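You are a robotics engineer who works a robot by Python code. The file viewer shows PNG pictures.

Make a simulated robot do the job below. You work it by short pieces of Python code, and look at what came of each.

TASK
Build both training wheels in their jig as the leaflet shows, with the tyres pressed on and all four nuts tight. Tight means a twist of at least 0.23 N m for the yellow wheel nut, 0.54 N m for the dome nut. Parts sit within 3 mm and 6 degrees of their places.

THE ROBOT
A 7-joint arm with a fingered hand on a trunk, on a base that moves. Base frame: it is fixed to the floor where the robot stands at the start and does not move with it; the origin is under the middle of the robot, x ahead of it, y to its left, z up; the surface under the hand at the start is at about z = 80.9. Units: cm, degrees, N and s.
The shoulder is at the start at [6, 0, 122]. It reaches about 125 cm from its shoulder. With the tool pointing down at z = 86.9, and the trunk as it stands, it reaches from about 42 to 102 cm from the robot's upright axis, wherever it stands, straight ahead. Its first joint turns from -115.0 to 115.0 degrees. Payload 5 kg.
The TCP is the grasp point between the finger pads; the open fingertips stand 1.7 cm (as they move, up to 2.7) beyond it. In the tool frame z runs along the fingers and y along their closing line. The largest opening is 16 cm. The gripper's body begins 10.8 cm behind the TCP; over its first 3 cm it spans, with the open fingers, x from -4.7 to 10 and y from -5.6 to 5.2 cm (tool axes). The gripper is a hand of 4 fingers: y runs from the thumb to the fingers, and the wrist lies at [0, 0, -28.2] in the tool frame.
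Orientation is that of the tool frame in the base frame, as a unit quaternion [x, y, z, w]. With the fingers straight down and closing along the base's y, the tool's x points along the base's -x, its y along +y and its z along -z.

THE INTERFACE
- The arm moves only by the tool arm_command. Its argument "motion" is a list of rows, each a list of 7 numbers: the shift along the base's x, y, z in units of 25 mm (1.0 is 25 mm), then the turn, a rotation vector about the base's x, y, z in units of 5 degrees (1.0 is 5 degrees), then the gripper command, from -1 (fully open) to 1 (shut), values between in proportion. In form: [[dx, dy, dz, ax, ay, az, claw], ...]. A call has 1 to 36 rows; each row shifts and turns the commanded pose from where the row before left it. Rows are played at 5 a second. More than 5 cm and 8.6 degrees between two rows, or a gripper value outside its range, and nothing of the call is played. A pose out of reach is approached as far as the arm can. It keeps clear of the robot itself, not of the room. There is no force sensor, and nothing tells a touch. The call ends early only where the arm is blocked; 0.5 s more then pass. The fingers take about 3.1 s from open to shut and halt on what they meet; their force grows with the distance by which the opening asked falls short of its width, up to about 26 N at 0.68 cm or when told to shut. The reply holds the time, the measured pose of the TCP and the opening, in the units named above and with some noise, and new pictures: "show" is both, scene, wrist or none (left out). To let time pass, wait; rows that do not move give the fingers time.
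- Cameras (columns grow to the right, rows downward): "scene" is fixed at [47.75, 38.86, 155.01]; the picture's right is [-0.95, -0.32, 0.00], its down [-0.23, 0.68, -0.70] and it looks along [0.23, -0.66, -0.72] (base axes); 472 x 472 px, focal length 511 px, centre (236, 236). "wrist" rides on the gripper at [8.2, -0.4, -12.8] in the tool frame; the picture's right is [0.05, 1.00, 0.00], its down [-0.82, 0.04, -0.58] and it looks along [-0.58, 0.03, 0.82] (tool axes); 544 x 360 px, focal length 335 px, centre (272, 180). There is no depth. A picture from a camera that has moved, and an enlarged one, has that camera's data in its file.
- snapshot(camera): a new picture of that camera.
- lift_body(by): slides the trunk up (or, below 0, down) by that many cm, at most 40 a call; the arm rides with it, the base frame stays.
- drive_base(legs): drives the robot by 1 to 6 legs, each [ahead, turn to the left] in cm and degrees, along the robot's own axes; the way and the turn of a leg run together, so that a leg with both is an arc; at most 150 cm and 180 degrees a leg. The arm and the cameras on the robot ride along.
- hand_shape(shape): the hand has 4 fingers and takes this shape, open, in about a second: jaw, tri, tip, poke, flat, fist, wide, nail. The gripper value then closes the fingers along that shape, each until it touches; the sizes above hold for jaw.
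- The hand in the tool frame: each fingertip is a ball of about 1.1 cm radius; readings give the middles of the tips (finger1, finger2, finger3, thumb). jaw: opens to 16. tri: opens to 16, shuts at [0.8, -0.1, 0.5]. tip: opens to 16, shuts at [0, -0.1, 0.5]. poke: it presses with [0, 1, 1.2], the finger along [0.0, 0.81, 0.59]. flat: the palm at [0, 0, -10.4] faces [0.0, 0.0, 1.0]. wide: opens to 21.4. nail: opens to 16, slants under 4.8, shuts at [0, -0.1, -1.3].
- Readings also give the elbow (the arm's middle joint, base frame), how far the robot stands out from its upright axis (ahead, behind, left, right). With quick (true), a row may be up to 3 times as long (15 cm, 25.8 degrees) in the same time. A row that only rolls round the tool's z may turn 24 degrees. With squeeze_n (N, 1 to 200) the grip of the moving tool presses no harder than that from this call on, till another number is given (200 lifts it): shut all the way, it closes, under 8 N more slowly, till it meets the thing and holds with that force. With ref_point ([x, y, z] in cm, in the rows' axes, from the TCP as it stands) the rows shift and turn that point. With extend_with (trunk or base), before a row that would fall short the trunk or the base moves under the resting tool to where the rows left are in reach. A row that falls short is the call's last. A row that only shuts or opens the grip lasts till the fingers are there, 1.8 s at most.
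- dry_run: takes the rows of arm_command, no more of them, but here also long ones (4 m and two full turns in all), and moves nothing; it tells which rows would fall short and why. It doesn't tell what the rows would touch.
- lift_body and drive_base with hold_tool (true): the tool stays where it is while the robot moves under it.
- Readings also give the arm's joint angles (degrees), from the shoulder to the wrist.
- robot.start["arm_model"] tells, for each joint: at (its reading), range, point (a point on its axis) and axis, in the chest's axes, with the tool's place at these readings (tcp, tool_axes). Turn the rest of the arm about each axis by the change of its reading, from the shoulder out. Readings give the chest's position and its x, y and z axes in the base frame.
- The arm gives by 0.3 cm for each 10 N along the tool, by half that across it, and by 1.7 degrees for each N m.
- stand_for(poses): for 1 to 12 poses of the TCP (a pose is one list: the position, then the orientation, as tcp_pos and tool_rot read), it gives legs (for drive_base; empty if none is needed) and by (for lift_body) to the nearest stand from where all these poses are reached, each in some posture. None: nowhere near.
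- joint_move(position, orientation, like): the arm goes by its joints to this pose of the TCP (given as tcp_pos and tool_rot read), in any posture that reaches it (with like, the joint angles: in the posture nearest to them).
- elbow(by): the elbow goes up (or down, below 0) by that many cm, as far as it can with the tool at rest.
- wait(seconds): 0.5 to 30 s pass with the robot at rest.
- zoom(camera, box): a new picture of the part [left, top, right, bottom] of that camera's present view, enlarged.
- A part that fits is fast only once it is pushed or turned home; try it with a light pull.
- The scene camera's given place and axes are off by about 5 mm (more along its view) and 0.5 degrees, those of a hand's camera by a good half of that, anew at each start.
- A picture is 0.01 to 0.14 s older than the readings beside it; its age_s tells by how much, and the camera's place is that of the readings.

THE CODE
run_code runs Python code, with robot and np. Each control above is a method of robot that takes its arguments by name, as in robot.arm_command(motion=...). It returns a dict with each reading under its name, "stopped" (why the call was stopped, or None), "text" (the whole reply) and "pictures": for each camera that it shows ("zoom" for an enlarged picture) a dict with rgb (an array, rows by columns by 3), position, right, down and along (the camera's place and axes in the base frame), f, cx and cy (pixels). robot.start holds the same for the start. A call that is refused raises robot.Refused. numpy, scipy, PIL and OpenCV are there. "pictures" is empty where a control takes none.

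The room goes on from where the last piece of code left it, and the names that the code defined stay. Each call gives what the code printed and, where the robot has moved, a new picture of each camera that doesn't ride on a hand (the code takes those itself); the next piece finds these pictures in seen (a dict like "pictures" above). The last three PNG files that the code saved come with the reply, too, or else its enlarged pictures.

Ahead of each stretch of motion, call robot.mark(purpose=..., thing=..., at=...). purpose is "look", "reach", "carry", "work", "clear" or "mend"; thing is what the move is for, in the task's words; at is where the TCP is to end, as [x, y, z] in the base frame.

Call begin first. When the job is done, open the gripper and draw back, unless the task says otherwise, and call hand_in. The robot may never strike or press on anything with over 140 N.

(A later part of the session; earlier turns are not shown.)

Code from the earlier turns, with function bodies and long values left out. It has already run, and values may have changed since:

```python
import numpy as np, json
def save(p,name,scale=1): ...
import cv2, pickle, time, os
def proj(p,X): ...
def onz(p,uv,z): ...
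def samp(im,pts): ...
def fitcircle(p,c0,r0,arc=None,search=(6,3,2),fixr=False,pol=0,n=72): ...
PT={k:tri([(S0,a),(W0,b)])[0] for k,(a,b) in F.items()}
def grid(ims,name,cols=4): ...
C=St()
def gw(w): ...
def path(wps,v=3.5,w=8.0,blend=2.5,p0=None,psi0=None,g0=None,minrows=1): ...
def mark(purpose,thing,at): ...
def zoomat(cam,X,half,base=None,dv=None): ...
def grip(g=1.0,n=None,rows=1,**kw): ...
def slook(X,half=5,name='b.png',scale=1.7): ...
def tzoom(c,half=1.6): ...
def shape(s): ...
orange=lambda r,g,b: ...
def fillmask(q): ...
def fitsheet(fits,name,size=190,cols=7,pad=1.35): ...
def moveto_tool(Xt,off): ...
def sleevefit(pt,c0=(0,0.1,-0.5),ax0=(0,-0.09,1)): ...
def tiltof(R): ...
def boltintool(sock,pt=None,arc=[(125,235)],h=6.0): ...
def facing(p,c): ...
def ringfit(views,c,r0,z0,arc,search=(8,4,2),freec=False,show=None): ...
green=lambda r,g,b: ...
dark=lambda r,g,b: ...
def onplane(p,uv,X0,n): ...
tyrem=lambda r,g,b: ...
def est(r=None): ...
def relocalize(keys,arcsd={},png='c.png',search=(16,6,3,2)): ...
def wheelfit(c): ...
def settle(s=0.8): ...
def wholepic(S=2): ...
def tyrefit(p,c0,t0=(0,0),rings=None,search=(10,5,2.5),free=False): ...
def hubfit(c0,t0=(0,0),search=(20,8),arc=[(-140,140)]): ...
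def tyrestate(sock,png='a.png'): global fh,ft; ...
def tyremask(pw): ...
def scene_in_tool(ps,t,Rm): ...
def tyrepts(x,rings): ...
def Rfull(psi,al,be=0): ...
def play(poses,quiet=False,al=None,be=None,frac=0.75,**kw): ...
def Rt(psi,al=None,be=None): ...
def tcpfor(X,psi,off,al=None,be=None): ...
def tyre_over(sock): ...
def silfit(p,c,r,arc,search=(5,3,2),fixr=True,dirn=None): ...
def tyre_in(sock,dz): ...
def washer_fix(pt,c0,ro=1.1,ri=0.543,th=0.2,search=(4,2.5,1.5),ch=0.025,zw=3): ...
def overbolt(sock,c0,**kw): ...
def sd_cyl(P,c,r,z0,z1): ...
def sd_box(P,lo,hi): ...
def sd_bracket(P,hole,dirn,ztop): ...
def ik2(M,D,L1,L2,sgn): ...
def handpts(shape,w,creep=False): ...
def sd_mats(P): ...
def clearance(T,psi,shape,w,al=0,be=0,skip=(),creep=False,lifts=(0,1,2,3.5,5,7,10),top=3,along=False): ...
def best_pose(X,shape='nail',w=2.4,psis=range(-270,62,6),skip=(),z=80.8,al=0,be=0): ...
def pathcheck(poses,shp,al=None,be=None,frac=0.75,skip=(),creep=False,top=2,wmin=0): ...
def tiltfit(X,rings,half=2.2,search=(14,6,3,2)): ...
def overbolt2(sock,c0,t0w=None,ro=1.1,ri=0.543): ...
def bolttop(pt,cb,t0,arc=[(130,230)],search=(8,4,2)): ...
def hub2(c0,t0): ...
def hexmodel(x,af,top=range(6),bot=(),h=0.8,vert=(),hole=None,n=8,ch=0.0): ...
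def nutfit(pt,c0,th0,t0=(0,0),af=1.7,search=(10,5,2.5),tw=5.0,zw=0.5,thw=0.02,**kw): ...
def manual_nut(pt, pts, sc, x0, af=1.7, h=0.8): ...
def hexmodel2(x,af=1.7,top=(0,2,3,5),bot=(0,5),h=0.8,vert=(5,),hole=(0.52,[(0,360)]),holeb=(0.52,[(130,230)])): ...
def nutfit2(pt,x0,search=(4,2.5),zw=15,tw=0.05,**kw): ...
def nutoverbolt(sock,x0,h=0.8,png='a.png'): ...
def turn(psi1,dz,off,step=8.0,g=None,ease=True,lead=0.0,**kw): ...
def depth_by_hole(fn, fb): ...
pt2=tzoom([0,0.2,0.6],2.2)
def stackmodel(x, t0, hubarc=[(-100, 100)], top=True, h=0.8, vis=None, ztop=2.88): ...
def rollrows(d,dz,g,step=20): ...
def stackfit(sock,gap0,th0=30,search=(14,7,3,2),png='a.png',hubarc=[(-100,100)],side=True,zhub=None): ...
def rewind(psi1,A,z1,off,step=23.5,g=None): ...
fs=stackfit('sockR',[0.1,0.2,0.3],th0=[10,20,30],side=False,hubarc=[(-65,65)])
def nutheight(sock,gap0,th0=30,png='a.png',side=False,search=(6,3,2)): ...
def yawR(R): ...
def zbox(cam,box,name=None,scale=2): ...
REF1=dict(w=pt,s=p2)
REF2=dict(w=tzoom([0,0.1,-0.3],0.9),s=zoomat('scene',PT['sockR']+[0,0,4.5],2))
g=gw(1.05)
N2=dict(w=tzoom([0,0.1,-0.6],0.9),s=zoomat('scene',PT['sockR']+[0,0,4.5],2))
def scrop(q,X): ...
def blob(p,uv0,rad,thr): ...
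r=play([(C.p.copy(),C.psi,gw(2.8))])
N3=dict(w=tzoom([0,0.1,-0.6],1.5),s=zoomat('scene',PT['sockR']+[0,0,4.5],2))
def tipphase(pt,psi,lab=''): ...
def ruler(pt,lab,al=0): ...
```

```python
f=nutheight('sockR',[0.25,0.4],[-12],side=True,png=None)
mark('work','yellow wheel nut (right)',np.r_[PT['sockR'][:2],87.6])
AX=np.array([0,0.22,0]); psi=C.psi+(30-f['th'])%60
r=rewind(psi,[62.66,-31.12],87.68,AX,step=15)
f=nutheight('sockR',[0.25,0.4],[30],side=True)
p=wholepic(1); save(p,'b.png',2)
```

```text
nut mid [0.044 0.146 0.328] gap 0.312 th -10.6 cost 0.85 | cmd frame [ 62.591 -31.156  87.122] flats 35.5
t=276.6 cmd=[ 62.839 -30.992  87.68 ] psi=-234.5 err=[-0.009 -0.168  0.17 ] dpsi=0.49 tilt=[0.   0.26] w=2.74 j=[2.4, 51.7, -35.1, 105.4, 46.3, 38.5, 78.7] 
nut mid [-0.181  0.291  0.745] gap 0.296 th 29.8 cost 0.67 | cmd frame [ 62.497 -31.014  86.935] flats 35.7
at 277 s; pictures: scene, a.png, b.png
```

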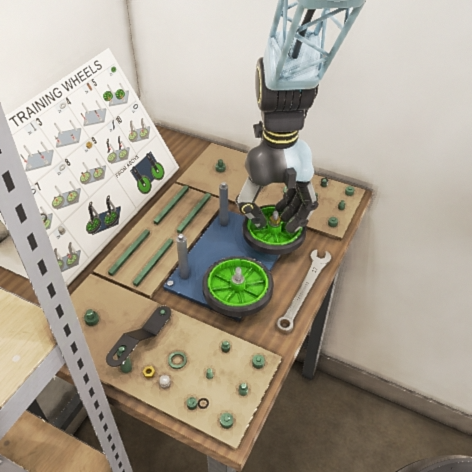

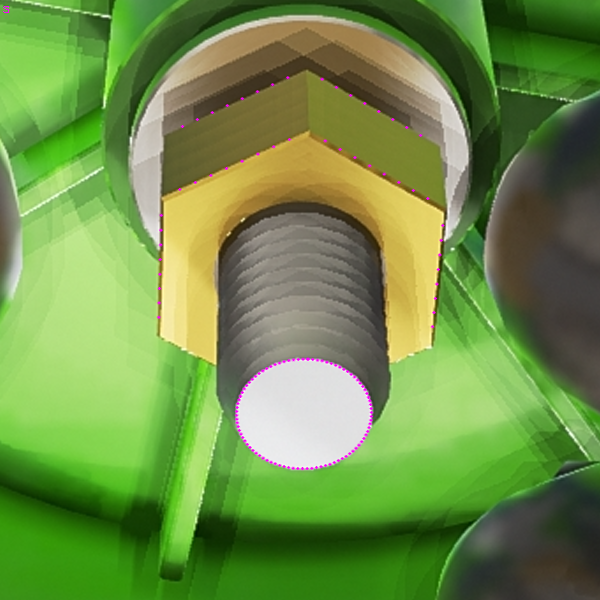

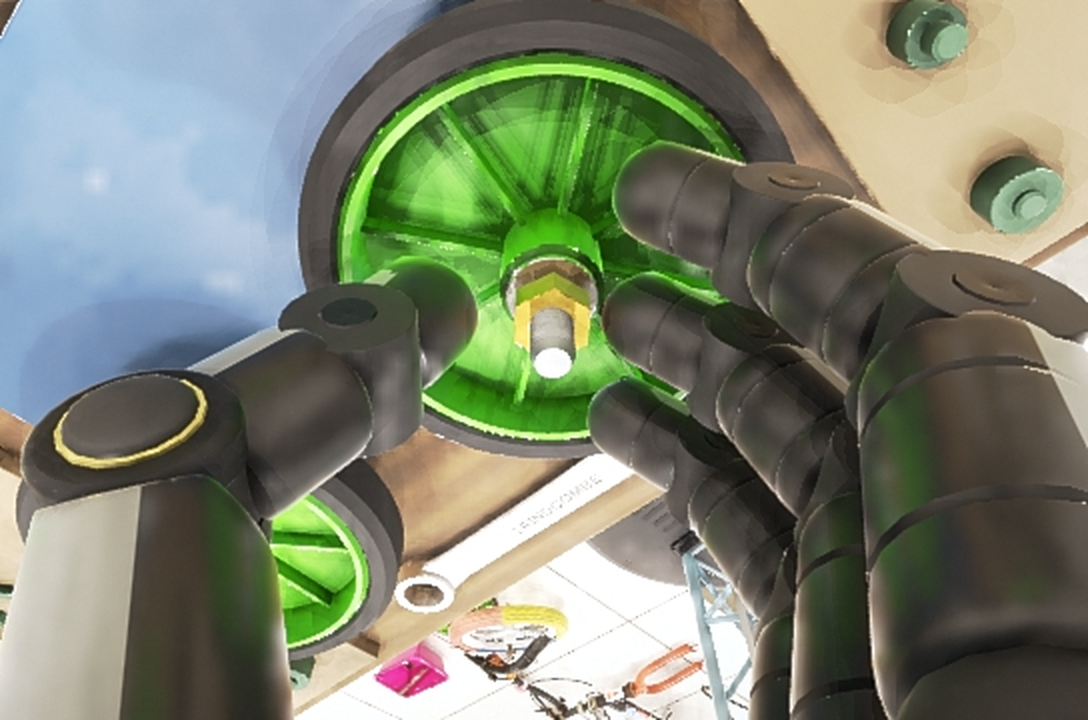

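```python
def nutstate(lab,th0=(10,20,30),sock='sockR',gap=(0.3,)):
    f=nutheight(sock,list(gap),list(th0),side=False,png=None); im=cv2.resize(tzoom([0,0.2,0],1.6)['rgb'],None,fx=1.0,fy=1.0)
    cv2.putText(im,lab,(5,20),0,0.6,(255,0,255),2); return f,im
r=grip(1.0,200,rows=2)
f0,i0=nutstate('shut')
r=turn(C.psi-24,0,AX,step=8,ease=False); print(r['fingertips'])
f1,i1=nutstate('24')
grid([i0,i1],'a.png',2)
```

```text
t=278.1 cmd=[ 62.839 -30.992  87.68 ] psi=-234.5 err=[-0.019 -0.178  0.14 ] dpsi=0.24 tilt=[-0.1   0.31] w=0.76 j=[2.4, 51.7, -35.2, 105.4, 46.4, 38.5, 78.9] 
  tips [[2.99, 0.76, 0.59], [0.03, 2.13, 0.74], [-3.03, 0.82, 0.65], [0.13, -1.62, 0.31]]
nut mid [-0.081  0.343  0.653] gap 0.314 th 29.9 cost 0.69 | cmd frame [ 62.513 -31.125  87.027] flats 35.6
t=279.4 cmd=[ 62.876 -31.076  87.68 ] psi=-258.5 err=[-0.076 -0.014  0.15 ] dpsi=-0.22 tilt=[-0.02  0.16] w=0.08 j=[-0.9, 53.7, -39.9, 105.3, 51.5, 41.3, 99.7] 
[[2.96, -0.5, 0.12], [-0.04, 2.62, 0.83], [-2.97, -0.27, 0.05], [0.07, 0.1, -0.33]]
nut mid [-0.095 -0.098  0.693] gap 0.332 th 4.0 cost 1.0 | cmd frame [ 62.952 -30.963  86.987] flats 37.5
at 279 s; pictures: scene, a.png
```

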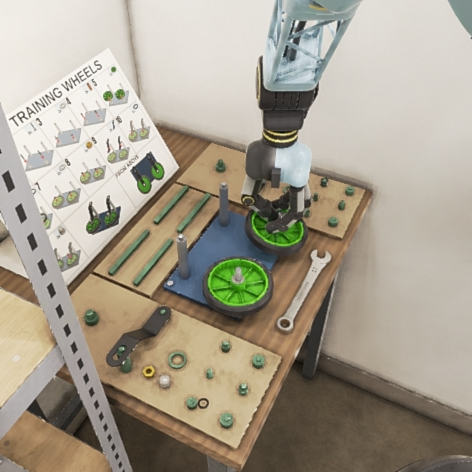

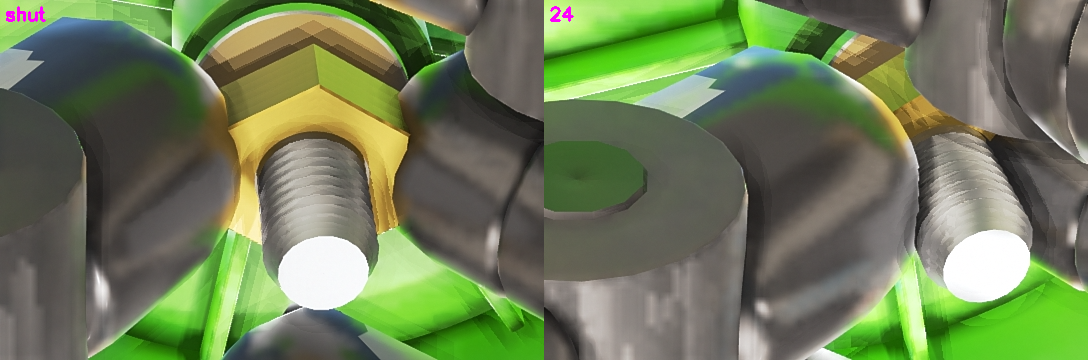

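```python
slook(PT['sockR']+[0,0,2],8,'a.png',2)
p=wholepic(1); save(p,'b.png',2)
pw6=zoomat('wrist',C.p+Rt(C.psi)@np.array([0,1.3,-1.4]),1.5); 
uw=blob(pw6,np.unravel_index(cv2.blur(pw6['rgb'].min(2).astype(float),(61,61)).argmax(),pw6['rgb'].shape[:2])[::-1],70,215); print(onz(pw6,uw,89.1),onz(pw6,uw,89.4))
```

```text
[ 61.458 -31.256  89.1  ] [ 61.549 -31.452  89.4  ]
at 279 s; pictures: a.png, b.png
```

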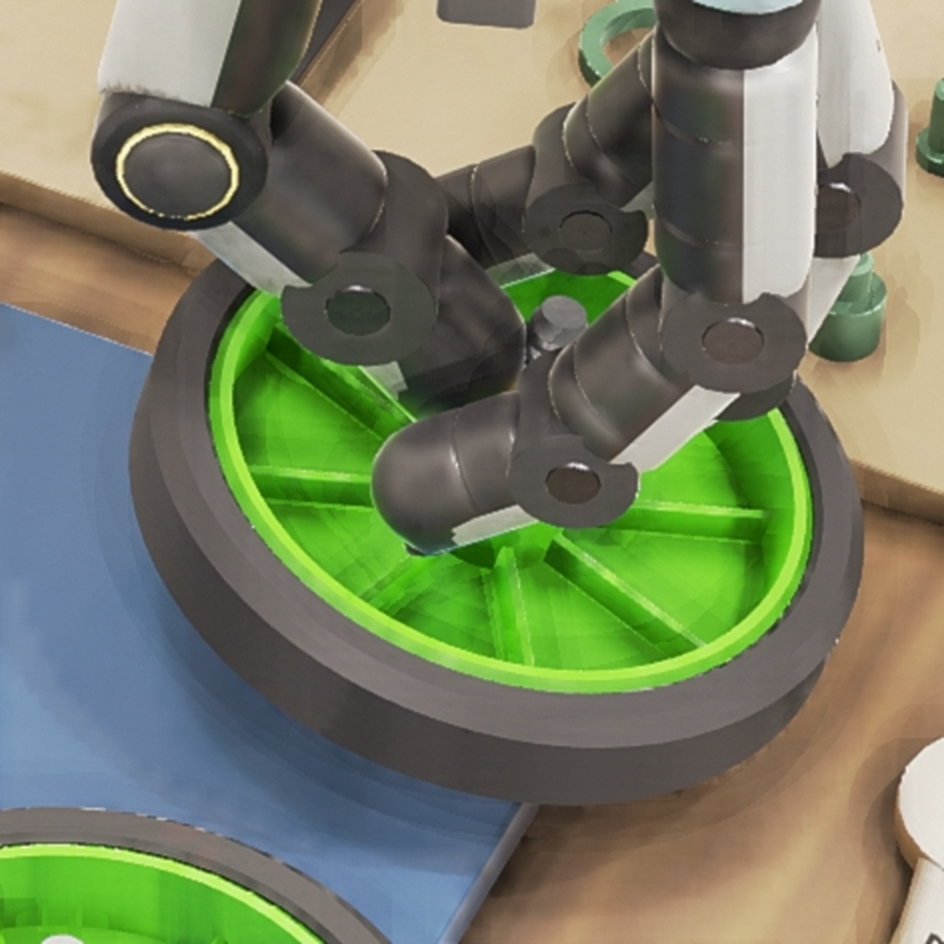

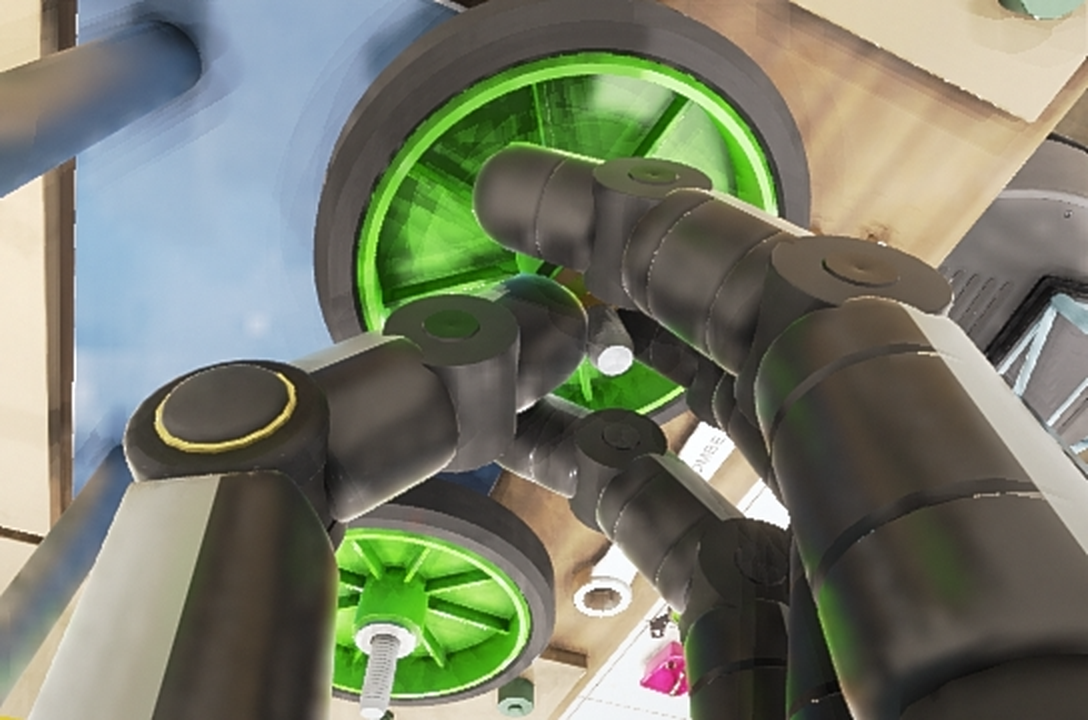

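```python
mark('mend','right bolt leaning in its socket',C.p)
r=play([(C.p.copy(),C.psi,gw(w)) for w in (1.0,1.8,2.9)]); print(r['fingertips'])
N4=dict(w=tzoom([0,0.2,-0.9],0.9),s=zoomat('scene',PT['sockR']+[0,0,4.5],2))
grid([scrop(q['s'],PT['sockR']+[0,0,4.6]) for q in (REF2,N3,N4)],'c.png',3)
slook(PT['sockR']+[0,0,2],8,'a.png',2)
f=nutheight('sockR',[0.25,0.4],[0,10,20,30,40,50],side=True,png='b.png')
tipphase(N4['w'],C.psi,'now')
```

```text
t=281.9 cmd=[ 62.876 -31.076  87.68 ] psi=-258.5 err=[-0.026 -0.094  0.06 ] dpsi=-0.06 tilt=[-0. -0.] w=2.93 j=[-0.7, 53.7, -39.7, 105.4, 51.7, 41.0, 99.3] 
[[3.0, 2.47, 0.63], [0.03, 2.74, 0.51], [-3.0, 2.44, 0.64], [0.04, -2.67, 0.38]]
nut mid [-0.039  0.327  0.651] gap 0.303 th 27.7 cost 0.76 | cmd frame [ 62.547 -31.103  87.029] flats 13.8
now N 20 amp 0.0018 vertex tool 1.8 vertex base 9.7 r 0.379
at 282 s; pictures: scene, c.png, a.png, b.png
```

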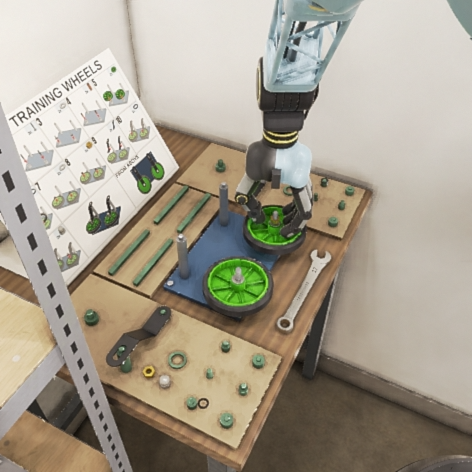

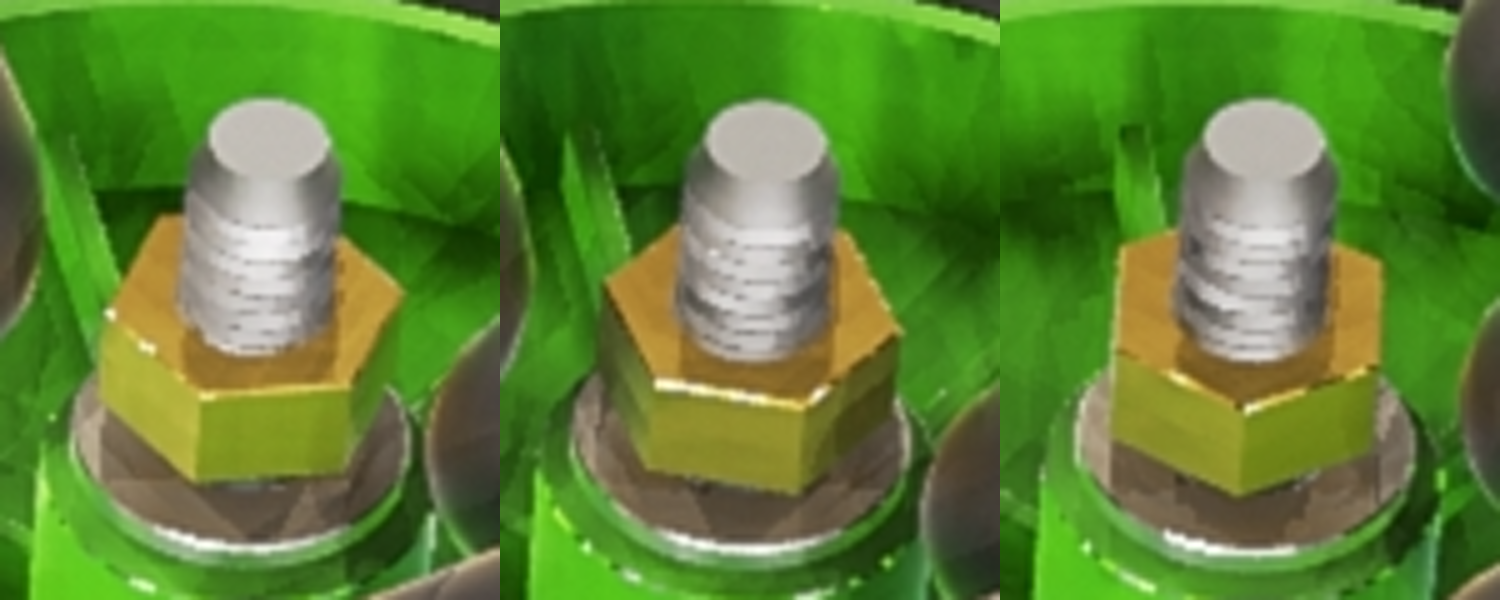

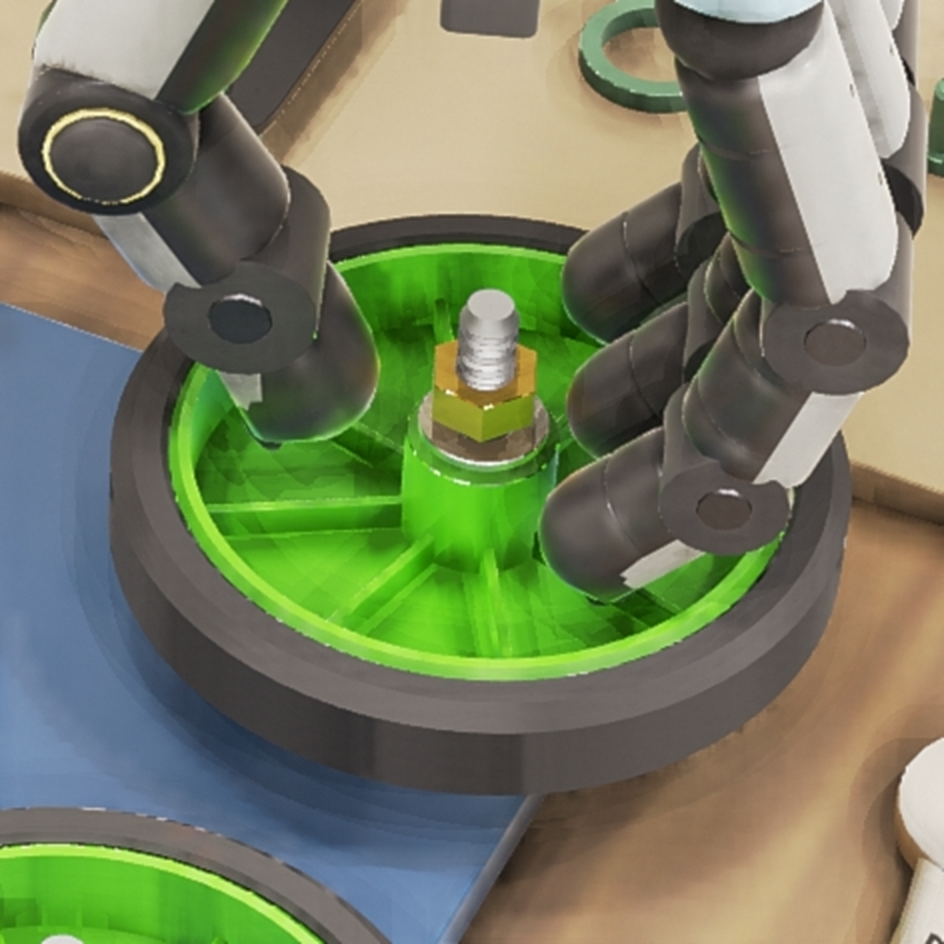

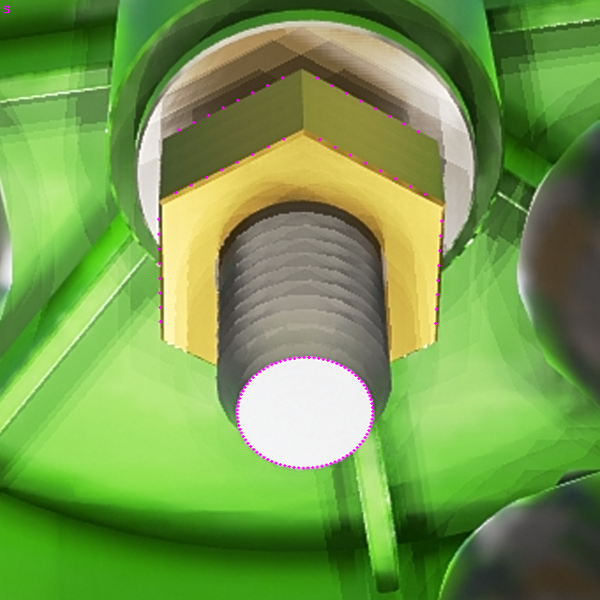

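```python
mark('work','yellow wheel nut (right)',np.r_[PT['sockR'][:2],87.6])
AXR=np.array([62.68,-31.13]); AX=np.array([0,-0.03,0])
psi=f['thbase']-90-60; print(psi)
print(clearance(np.r_[PT['sockR'][:2],89.3],psi,'tip',16,0,0,lifts=(0,),top=4), clearance(np.r_[PT['sockR'][:2],87.6],psi,'tip',2.8,0,0,lifts=(0,),top=4,creep=True))
r=rewind(psi,AXR,89.3,AX,step=22)
shape('tip')
g=gw(2.8)
r=play([(C.p.copy(),C.psi,g)]); print(r['fingertips'])
if r['width']>4: r=play([(C.p.copy(),C.psi,g)]*2)
r=play(path([(np.r_[C.p[:2],87.66],C.psi,g)],v=0.8)); print(r['fingertips'])
f=nutheight('sockR',[0.3],[30],side=True)
p=wholepic(1); save(p,'b.png',2)
```

```text
-136.17668456493314
[(2.32, 'posts', 'idle'), (2.93, 'wheelR', 'mid'), (5.8, 'wheelL', 'thumb'), (6.09, 'brR', 'mid')] [(0.12, 'wheelR', 'mid'), (1.85, 'posts', 'creep'), (2.7, 'socks', 'mid'), (4.4, 'brR', 'creep')]
Traceback (most recent call last):
  File "code174", line 5, in <module>
    r=rewind(psi,AXR,89.3,AX,step=22)
  File "code156", line 4, in rewind
    return play([(p0+(p1-p0)*t,C.psi+d*t,g) for t in ts])
  File "code94", line 12, in play
    r=robot.arm_command(motion=rows,**kw); C.p,C.psi,C.g,C.al,C.be=p,psi,g,ct[0],ct[1]
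Refused: row 2 steps farther than a row can; nothing moved
at 282 s; pictures: scene
```

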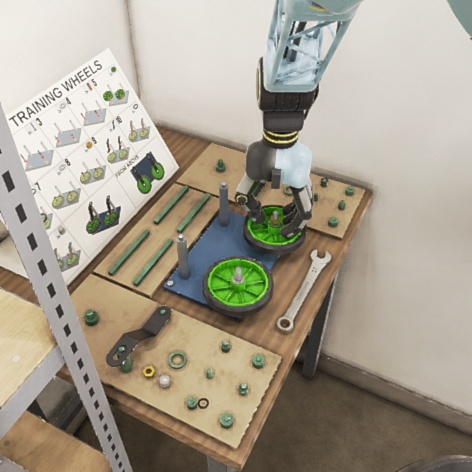

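```python
def rise_roll(psi1,A,z1,off,nr=2,step=23.5,g=None):
    g=C.g if g is None else g; off=np.array(off,float); p0=C.p.copy(); p1=np.r_[A[:2],z1]-Rt(psi1)@off; d=psi1-C.psi; s=np.sign(d)
    P=[(p0+(p1-p0)*(k+1)/nr,C.psi+s*min(abs(d),8.0*(k+1)),g) for k in range(nr)]; a=P[-1][1]; d=psi1-a
    if abs(d)>1e-6:
        n=int(np.ceil(abs(d)/step+0.5)); wt=np.ones(n); wt[-1]=.5; ts=np.cumsum(wt)/wt.sum(); P+=[(p1,a+d*t,g) for t in ts]
    return play(P)
r=rise_roll(psi,AXR,89.3,AX)
shape('tip')
g=gw(2.8)
r=play([(C.p.copy(),C.psi,g)]); print(r['fingertips'])
if r['width']>4: r=play([(C.p.copy(),C.psi,g)]*2)
r=play(path([(np.r_[C.p[:2],87.66],C.psi,g)],v=0.8)); print(r['fingertips'])
f=nutheight('sockR',[0.3],[30],side=True)
p=wholepic(1); save(p,'b.png',2)
```

```text
t=284.0 cmd=[ 62.701 -31.152  89.3  ] psi=-136.2 err=[-0.061 -0.278  0.12 ] dpsi=0.38 tilt=[-0.13 -0.3 ] w=2.9 j=[18.6, 44.4, -13.4, 106.1, 18.2, 31.2, 1.9] 
t=288.2 cmd=[ 62.701 -31.152  89.3  ] psi=-136.2 err=[-0.051 -0.278  0.12 ] dpsi=0.08 tilt=[-0.19 -0.45] w=3.01 j=[18.6, 44.5, -13.4, 106.0, 18.3, 31.2, 2.1] 
[[2.98, 12.49, -1.57], [0.02, 2.57, 0.65], [-3.04, 12.4, -1.47], [-0.01, -2.68, 0.36]]
t=289.3 cmd=[ 62.701 -31.152  87.66 ] psi=-136.2 err=[-0.071 -0.108  0.09 ] dpsi=0.08 tilt=[-0.19 -0.45] w=3.0 j=[19.1, 45.9, -12.8, 105.9, 18.7, 29.9, 1.7] 
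[[2.98, 12.49, -1.57], [0.02, 2.57, 0.65], [-3.04, 12.4, -1.47], [-0.01, -2.68, 0.36]]
nut mid [-0.216 -0.01   0.655] gap 0.303 th 29.7 cost 0.47 | cmd frame [ 62.538 -31.294  87.005] flats 14.1
at 289 s; pictures: scene, a.png, b.png
```

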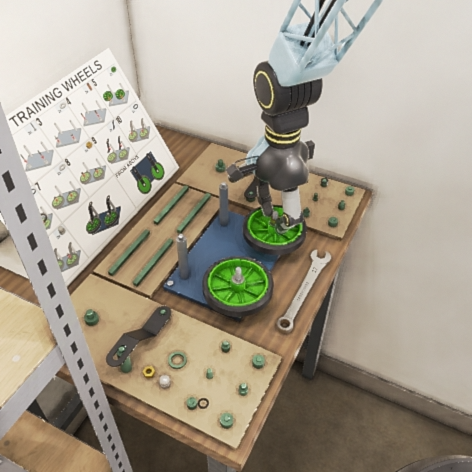

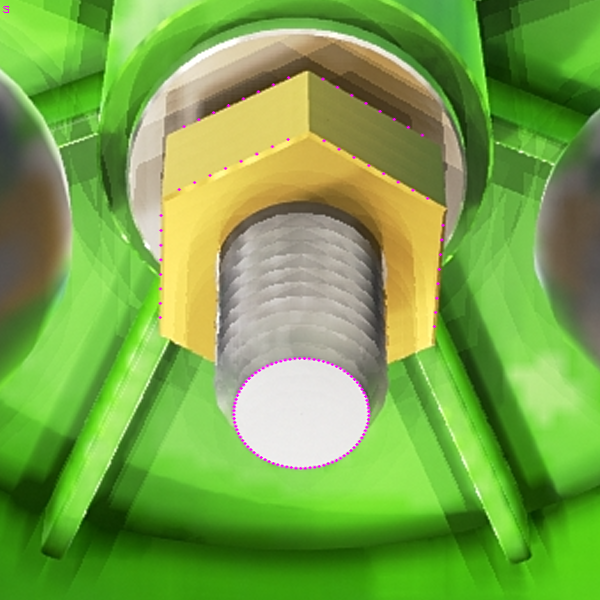

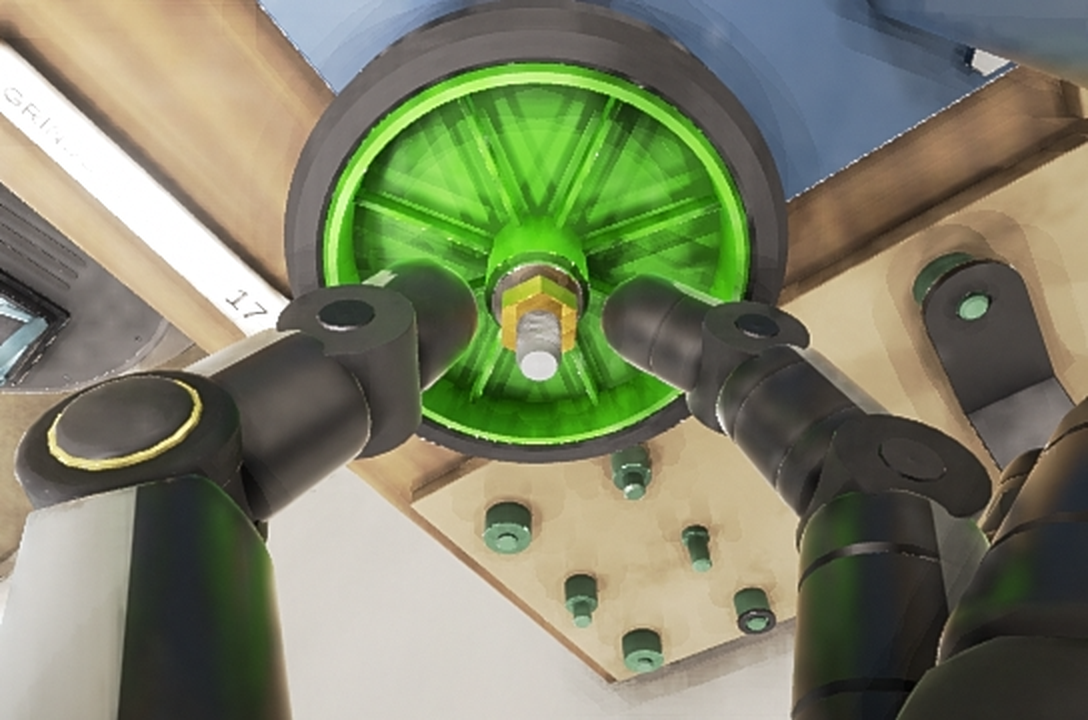

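```python
T=C.p+Rt(C.psi)@np.array([-0.05,0,0])
r=play([(T,C.psi,1.0)]*3,squeeze_n=20); print(r['fingertips'])
f0,i0=nutstate('shut')
r=turn(C.psi-45,-0.02,AX,step=15,ease=False); print(r['fingertips'])
f1,i1=nutstate('45')
grid([i0,i1],'a.png',2)
```

```text
t=291.4 cmd=[ 62.665 -31.186  87.66 ] psi=-136.2 err=[-0.065 -0.024  0.09 ] dpsi=-0.03 tilt=[-0.23 -0.34] w=1.49 j=[19.1, 45.9, -12.8, 106.0, 18.7, 29.7, 1.7] 
[[3.05, 10.03, 0.15], [0.0, 1.47, 0.6], [-2.96, 9.86, 0.31], [-0.06, -1.89, 0.26]]
nut mid [-0.225 -0.056  0.658] gap 0.281 th 29.9 cost 0.23 | cmd frame [ 62.463 -31.302  87.002] flats 14.0
t=292.5 cmd=[ 62.643 -31.195  87.64 ] psi=-181.2 err=[-0.093 -0.185  0.28 ] dpsi=-0.54 tilt=[-0.11  0.  ] w=1.34 j=[11.1, 47.8, -23.4, 105.8, 32.5, 33.1, 36.4] 
[[3.05, 9.5, 0.49], [0.01, 1.21, 0.39], [-2.9, 9.38, 0.4], [-0.05, -1.68, 0.15]]
nut mid [-0.112 -0.087  0.712] gap 0.303 th 27.3 cost 0.4 | cmd frame [ 62.533 -31.106  86.928] flats 31.5
at 293 s; pictures: scene, a.png
```

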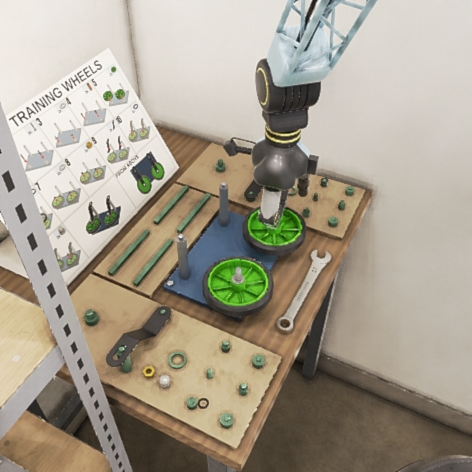

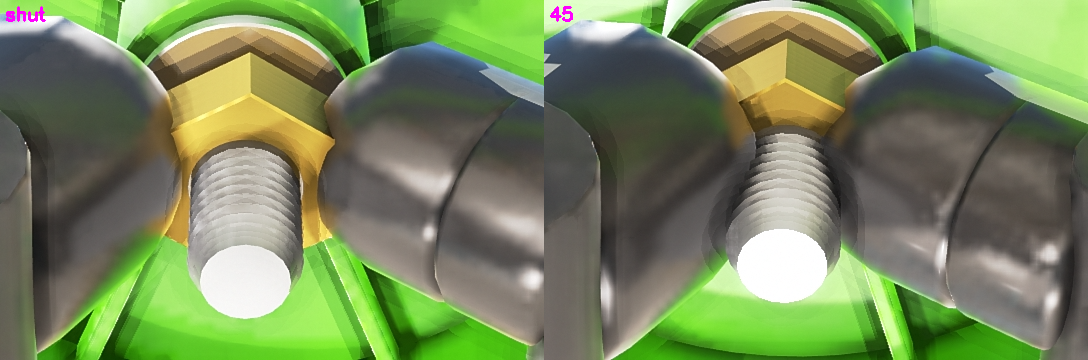

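```python
r=turn(C.psi-45,-0.02,AX,step=15,ease=False); print(r['fingertips'])
f1,i1=nutstate('90')
r=turn(C.psi-90,-0.04,AX,step=15,ease=False); print(r['fingertips'])
f2,i2=nutstate('180')
r=play([(C.p.copy(),C.psi,gw(2.8))]); print(r['fingertips'])
f=nutheight('sockR',[0.15,0.3],[10,20,30],side=True,png=None)
N5=dict(w=tzoom([0,0.0,-0.9],0.9),s=zoomat('scene',PT['sockR']+[0,0,4.5],2)); tipphase(N5['w'],C.psi,'now')
grid([i1,i2],'a.png',2)
grid([ruler(REF2['w'],'before 3'),ruler(N3['w2'],'after 3'),ruler(N4['w'],'after 4'),ruler(N5['w'],'after 5')],'b.png',5)
grid([scrop(q['s'],PT['sockR']+[0,0,4.6]) for q in (REF2,N4,N5)],'c.png',3)
```

```text
t=293.5 cmd=[ 62.622 -31.185  87.62 ] psi=-226.2 err=[-0.102 -0.255  0.23 ] dpsi=-0.24 tilt=[-0.05 -0.11] w=1.34 j=[3.7, 50.9, -33.8, 105.8, 45.3, 37.5, 71.2] 
[[3.05, 9.5, 0.49], [0.01, 1.21, 0.39], [-2.9, 9.38, 0.4], [-0.05, -1.68, 0.15]]
nut mid [-0.115 -0.091  0.717] gap 0.271 th 27.0 cost 0.34 | cmd frame [ 62.608 -31.04   86.903] flats 46.8
t=295.1 cmd=[ 62.623 -31.143  87.58 ] psi=-316.2 err=[-0.153 -0.117  0.89 ] dpsi=-0.28 tilt=[0.34 0.38] w=1.44 j=[-7.5, 58.8, -50.7, 105.4, 61.4, 49.2, 151.0] 
[[3.05, 9.5, 0.49], [0.04, 1.0, 0.36], [-2.9, 9.38, 0.4], [0.01, -1.39, 0.1]]
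nut mid [ 0.096 -0.111  1.041] gap 0.347 th 28.7 cost 0.87 | cmd frame [ 62.631 -31.289  86.539] flats 15.2
t=296.6 cmd=[ 62.623 -31.143  87.58 ] psi=-316.2 err=[-0.063 -0.097  0.   ] dpsi=0.08 tilt=[0.06 0.15] w=2.91 j=[-7.2, 59.2, -50.0, 105.6, 62.3, 48.1, 150.0] 
[[2.93, 12.14, -1.28], [-0.03, 2.44, 0.72], [-2.9, 12.3, -1.29], [0.01, -2.79, 0.36]]
nut mid [-0.062 -0.021  0.55 ] gap 0.22 th 29.0 cost 0.51 | cmd frame [ 62.682 -31.115  87.03 ] flats 14.9
now N 20 amp 0.0016 vertex tool 1.7 vertex base 6.2 r 0.384
at 297 s; pictures: scene, a.png, b.png, c.png
```

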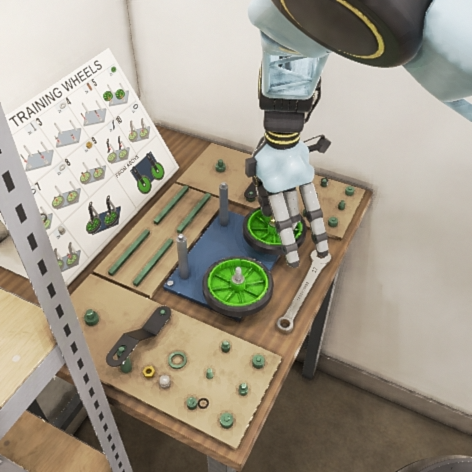

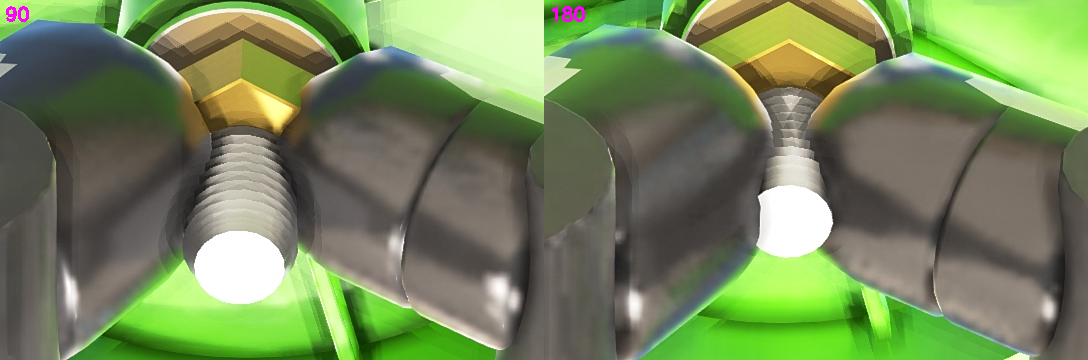

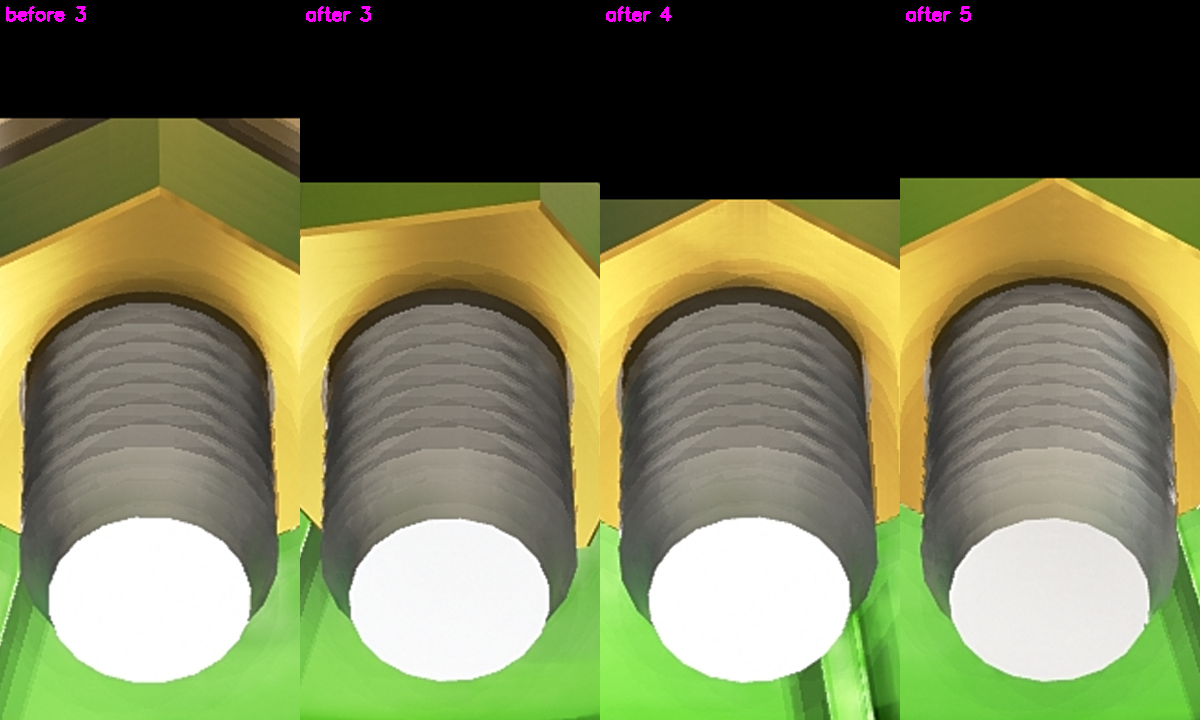

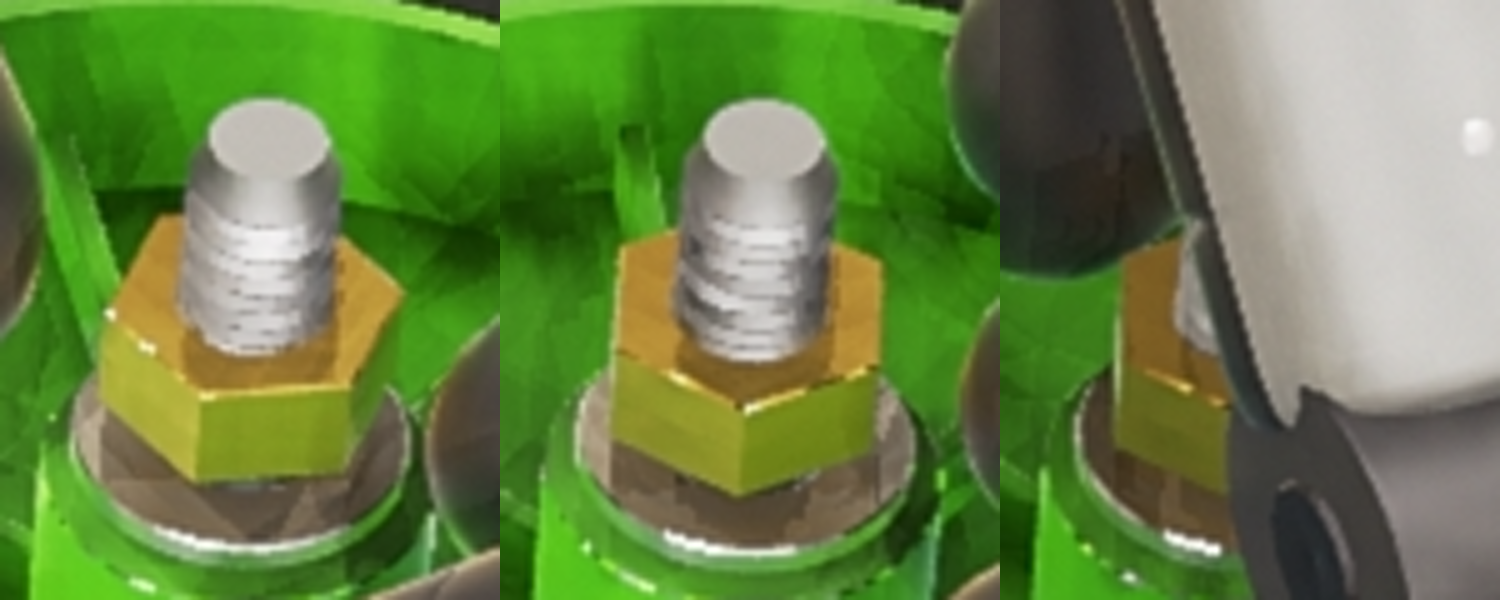

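```python
def stroke(sock,A,thbase,gap,psi_hi,d=180,n=14,dzt=0.42,wopen=2.6,step=20,meas=True):
    psi0=psi_hi-((psi_hi-(thbase-90))%60); z=86.44+gap+0.8+dzt
    if abs(z-C.p[2])>0.12 or np.linalg.norm(np.array(A)-C.p[:2])>0.15: rise_roll(psi0,A,z,AX,nr=1)
    else: rewind(psi0,A,z,AX)
    r=play([(C.p.copy(),C.psi,1.0)],squeeze_n=n,quiet=True)
    r=turn(psi0-d,-0.15*d/360,AX,step=step); print(r['fingertips'][1],r['fingertips'][3])
    im=tzoom([0,0.0,0.3],1.6)['rgb']
    r=play([(C.p.copy(),C.psi,gw(wopen))],quiet=True)
    f=nutheight(sock,[gap-0.15*d/360,gap],[0,15,30,45],side=True,png=None)
    return f,im
f,im=stroke('sockR',AXR,f['thbase'],0.22,-131)
N6=dict(w=tzoom([0,0.0,-0.6],0.9))
grid([im,N6['w']['rgb']],'a.png',2)
grid([ruler(N5['w'],'after 5'),ruler(N6['w'],'after 6')],'b.png',5)
```

```text
t=299.0 cmd=[ 62.701 -31.151  87.88 ] psi=-135.1 err=[ 0.019 -0.209  0.13 ] dpsi=0.32 tilt=[0.06 0.15] w=2.87 j=[21.3, 45.5, -9.9, 105.5, 13.9, 30.4, 4.4] 
t=303.4 cmd=[ 62.659 -31.109  87.805] psi=-315.1 err=[-0.109 -0.181  0.045] dpsi=-0.44 tilt=[-0.15  0.06] w=1.0 j=[-6.0, 57.2, -47.8, 105.8, 59.5, 46.2, 151.1] 
[0.01, 1.22, 0.55] [-0.03, -1.72, 0.41]
nut mid [-0.019 -0.058  0.887] gap 0.131 th 27.7 cost 0.37 | cmd frame [ 62.713 -31.136  86.918] flats 17.2
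at 305 s; pictures: scene, a.png, b.png
```

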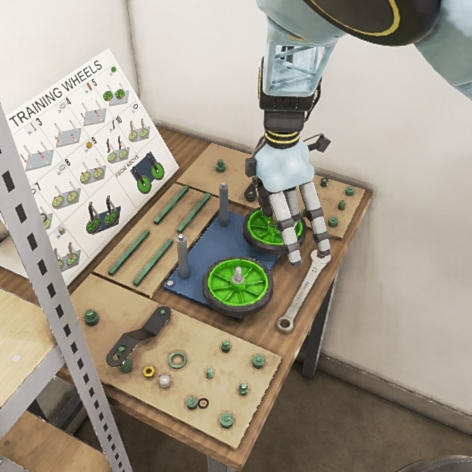

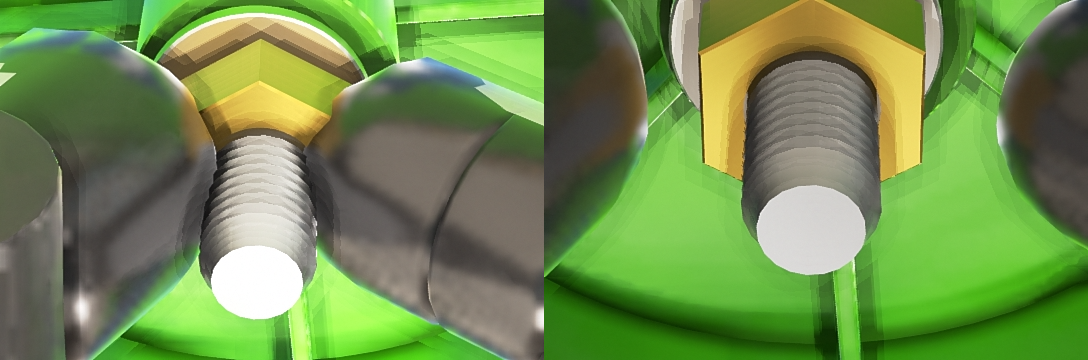

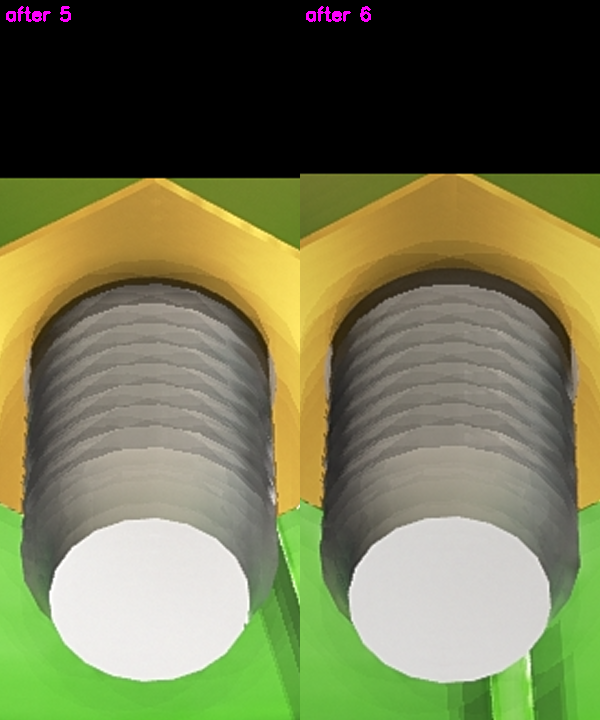

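```python
f,im=stroke('sockR',AXR,f['thbase'],0.14,-131)
N7=dict(w=tzoom([0,0.0,-0.5],0.9))
grid([im,tzoom([0,0,0.6],1.6)['rgb']],'a.png',2)
grid([ruler(N5['w'],'after 5'),ruler(N6['w'],'after 6'),ruler(N7['w'],'after 7')],'b.png',5); tipphase(N7['w'],C.psi,'now')
```

```text
t=307.5 cmd=[ 62.702 -31.15   87.8  ] psi=-132.8 err=[ 0.008 -0.19  -0.05 ] dpsi=0.36 tilt=[0.21 0.09] w=2.53 j=[22.3, 45.5, -8.7, 105.4, 12.5, 30.2, 3.2] 
t=311.5 cmd=[ 62.658 -31.11   87.725] psi=-312.8 err=[ 0.032 -0.2    0.265] dpsi=-0.30 tilt=[0.11 0.05] w=1.25 j=[-5.8, 57.4, -47.8, 105.6, 59.6, 46.5, 148.7] 
[-0.01, 1.41, 0.34] [0.01, -1.61, 0.31]
nut mid [-0.09   0.028  0.953] gap 0.054 th 22.7 cost 0.34 | cmd frame [ 62.699 -31.024  86.772] flats 24.5
now N 20 amp 0.0019 vertex tool 5.0 vertex base 6.2 r 0.378
at 313 s; pictures: scene, a.png, b.png
```

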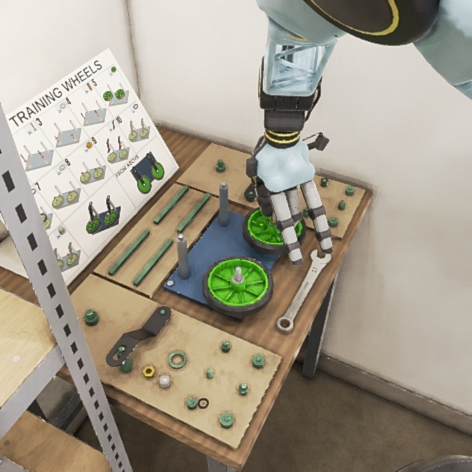

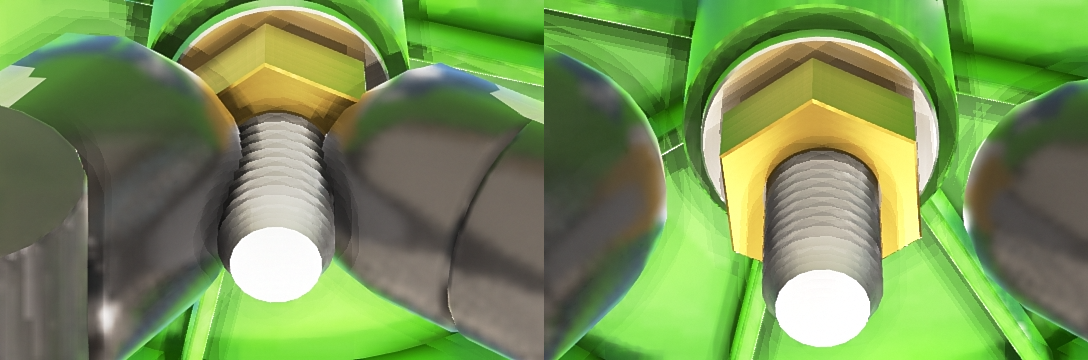

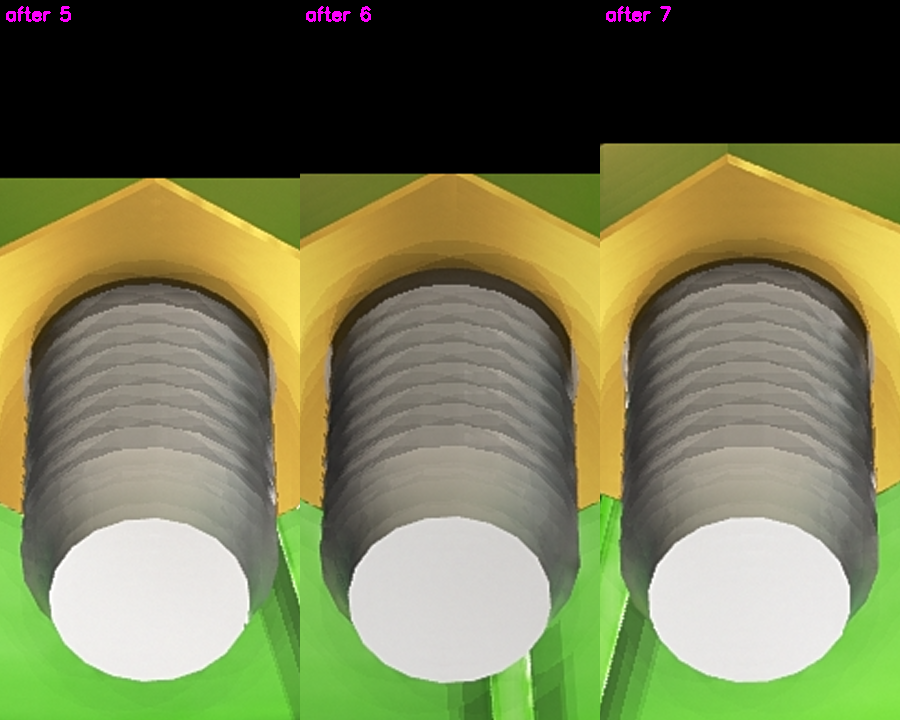

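```python
def hexangle(th0=(0,10,20,30,40,50),sock='sockR',gap=0.0):
    # nut's angle from its near edges only (fingers may cover the rest)
    f=nutheight(sock,[gap,gap+0.1],list(th0),side=False,png=None); return f
psi0=-131-((-131-(f['thbase']-90))%60)
if psi0<-160: psi0+=60 if psi0+60<=-124 else 0
print(psi0)
rewind(psi0,AXR,87.68,AX)
r=play([(C.p.copy(),C.psi,1.0)],squeeze_n=14,quiet=True)
ims=[]
for d in (80,40,40):
    r=turn(C.psi-d,-0.15*d/360,AX,step=20,ease=False); print(r['fingertips'][1],r['fingertips'][3])
    f=hexangle((10,20,30)); ims.append(tzoom([0,0.0,0.5],1.6)['rgb'])
    if f['th']<20: break
grid(ims,'a.png',2)
```

```text
-125.47267019586747
t=315.4 cmd=[ 62.704 -31.147  87.68 ] psi=-125.5 err=[ 0.096 -0.093  0.09 ] dpsi=0.40 tilt=[-0.11  0.2 ] w=2.68 j=[23.1, 45.7, -7.5, 105.4, 10.7, 29.8, -2.6] 
t=318.3 cmd=[ 62.667 -31.157  87.647] psi=-205.5 err=[ 0.103 -0.153  0.383] dpsi=-0.07 tilt=[-0.05 -0.22] w=1.07 j=[9.2, 48.3, -26.1, 105.7, 35.8, 34.2, 57.4] 
[-0.03, 1.31, 0.5] [0.0, -1.5, 0.21]
nut mid [-0.145 -0.107  1.034] gap 0.114 th 25.7 cost 0.76 | cmd frame [ 62.583 -30.998  86.613] flats 8.8
t=319.2 cmd=[ 62.653 -31.142  87.63 ] psi=-245.5 err=[-0.153 -0.298  0.5  ] dpsi=-0.19 tilt=[-0. -0.] w=1.15 j=[2.1, 51.6, -36.1, 105.6, 47.1, 39.1, 89.4] 
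[0.02, 1.22, 0.39] [0.0, -1.5, 0.21]
nut mid [-0.098  0.04   1.043] gap 0.113 th 18.3 cost 0.73 | cmd frame [ 62.576 -31.07   86.587] flats 36.2
at 319 s; pictures: scene, a.png
```

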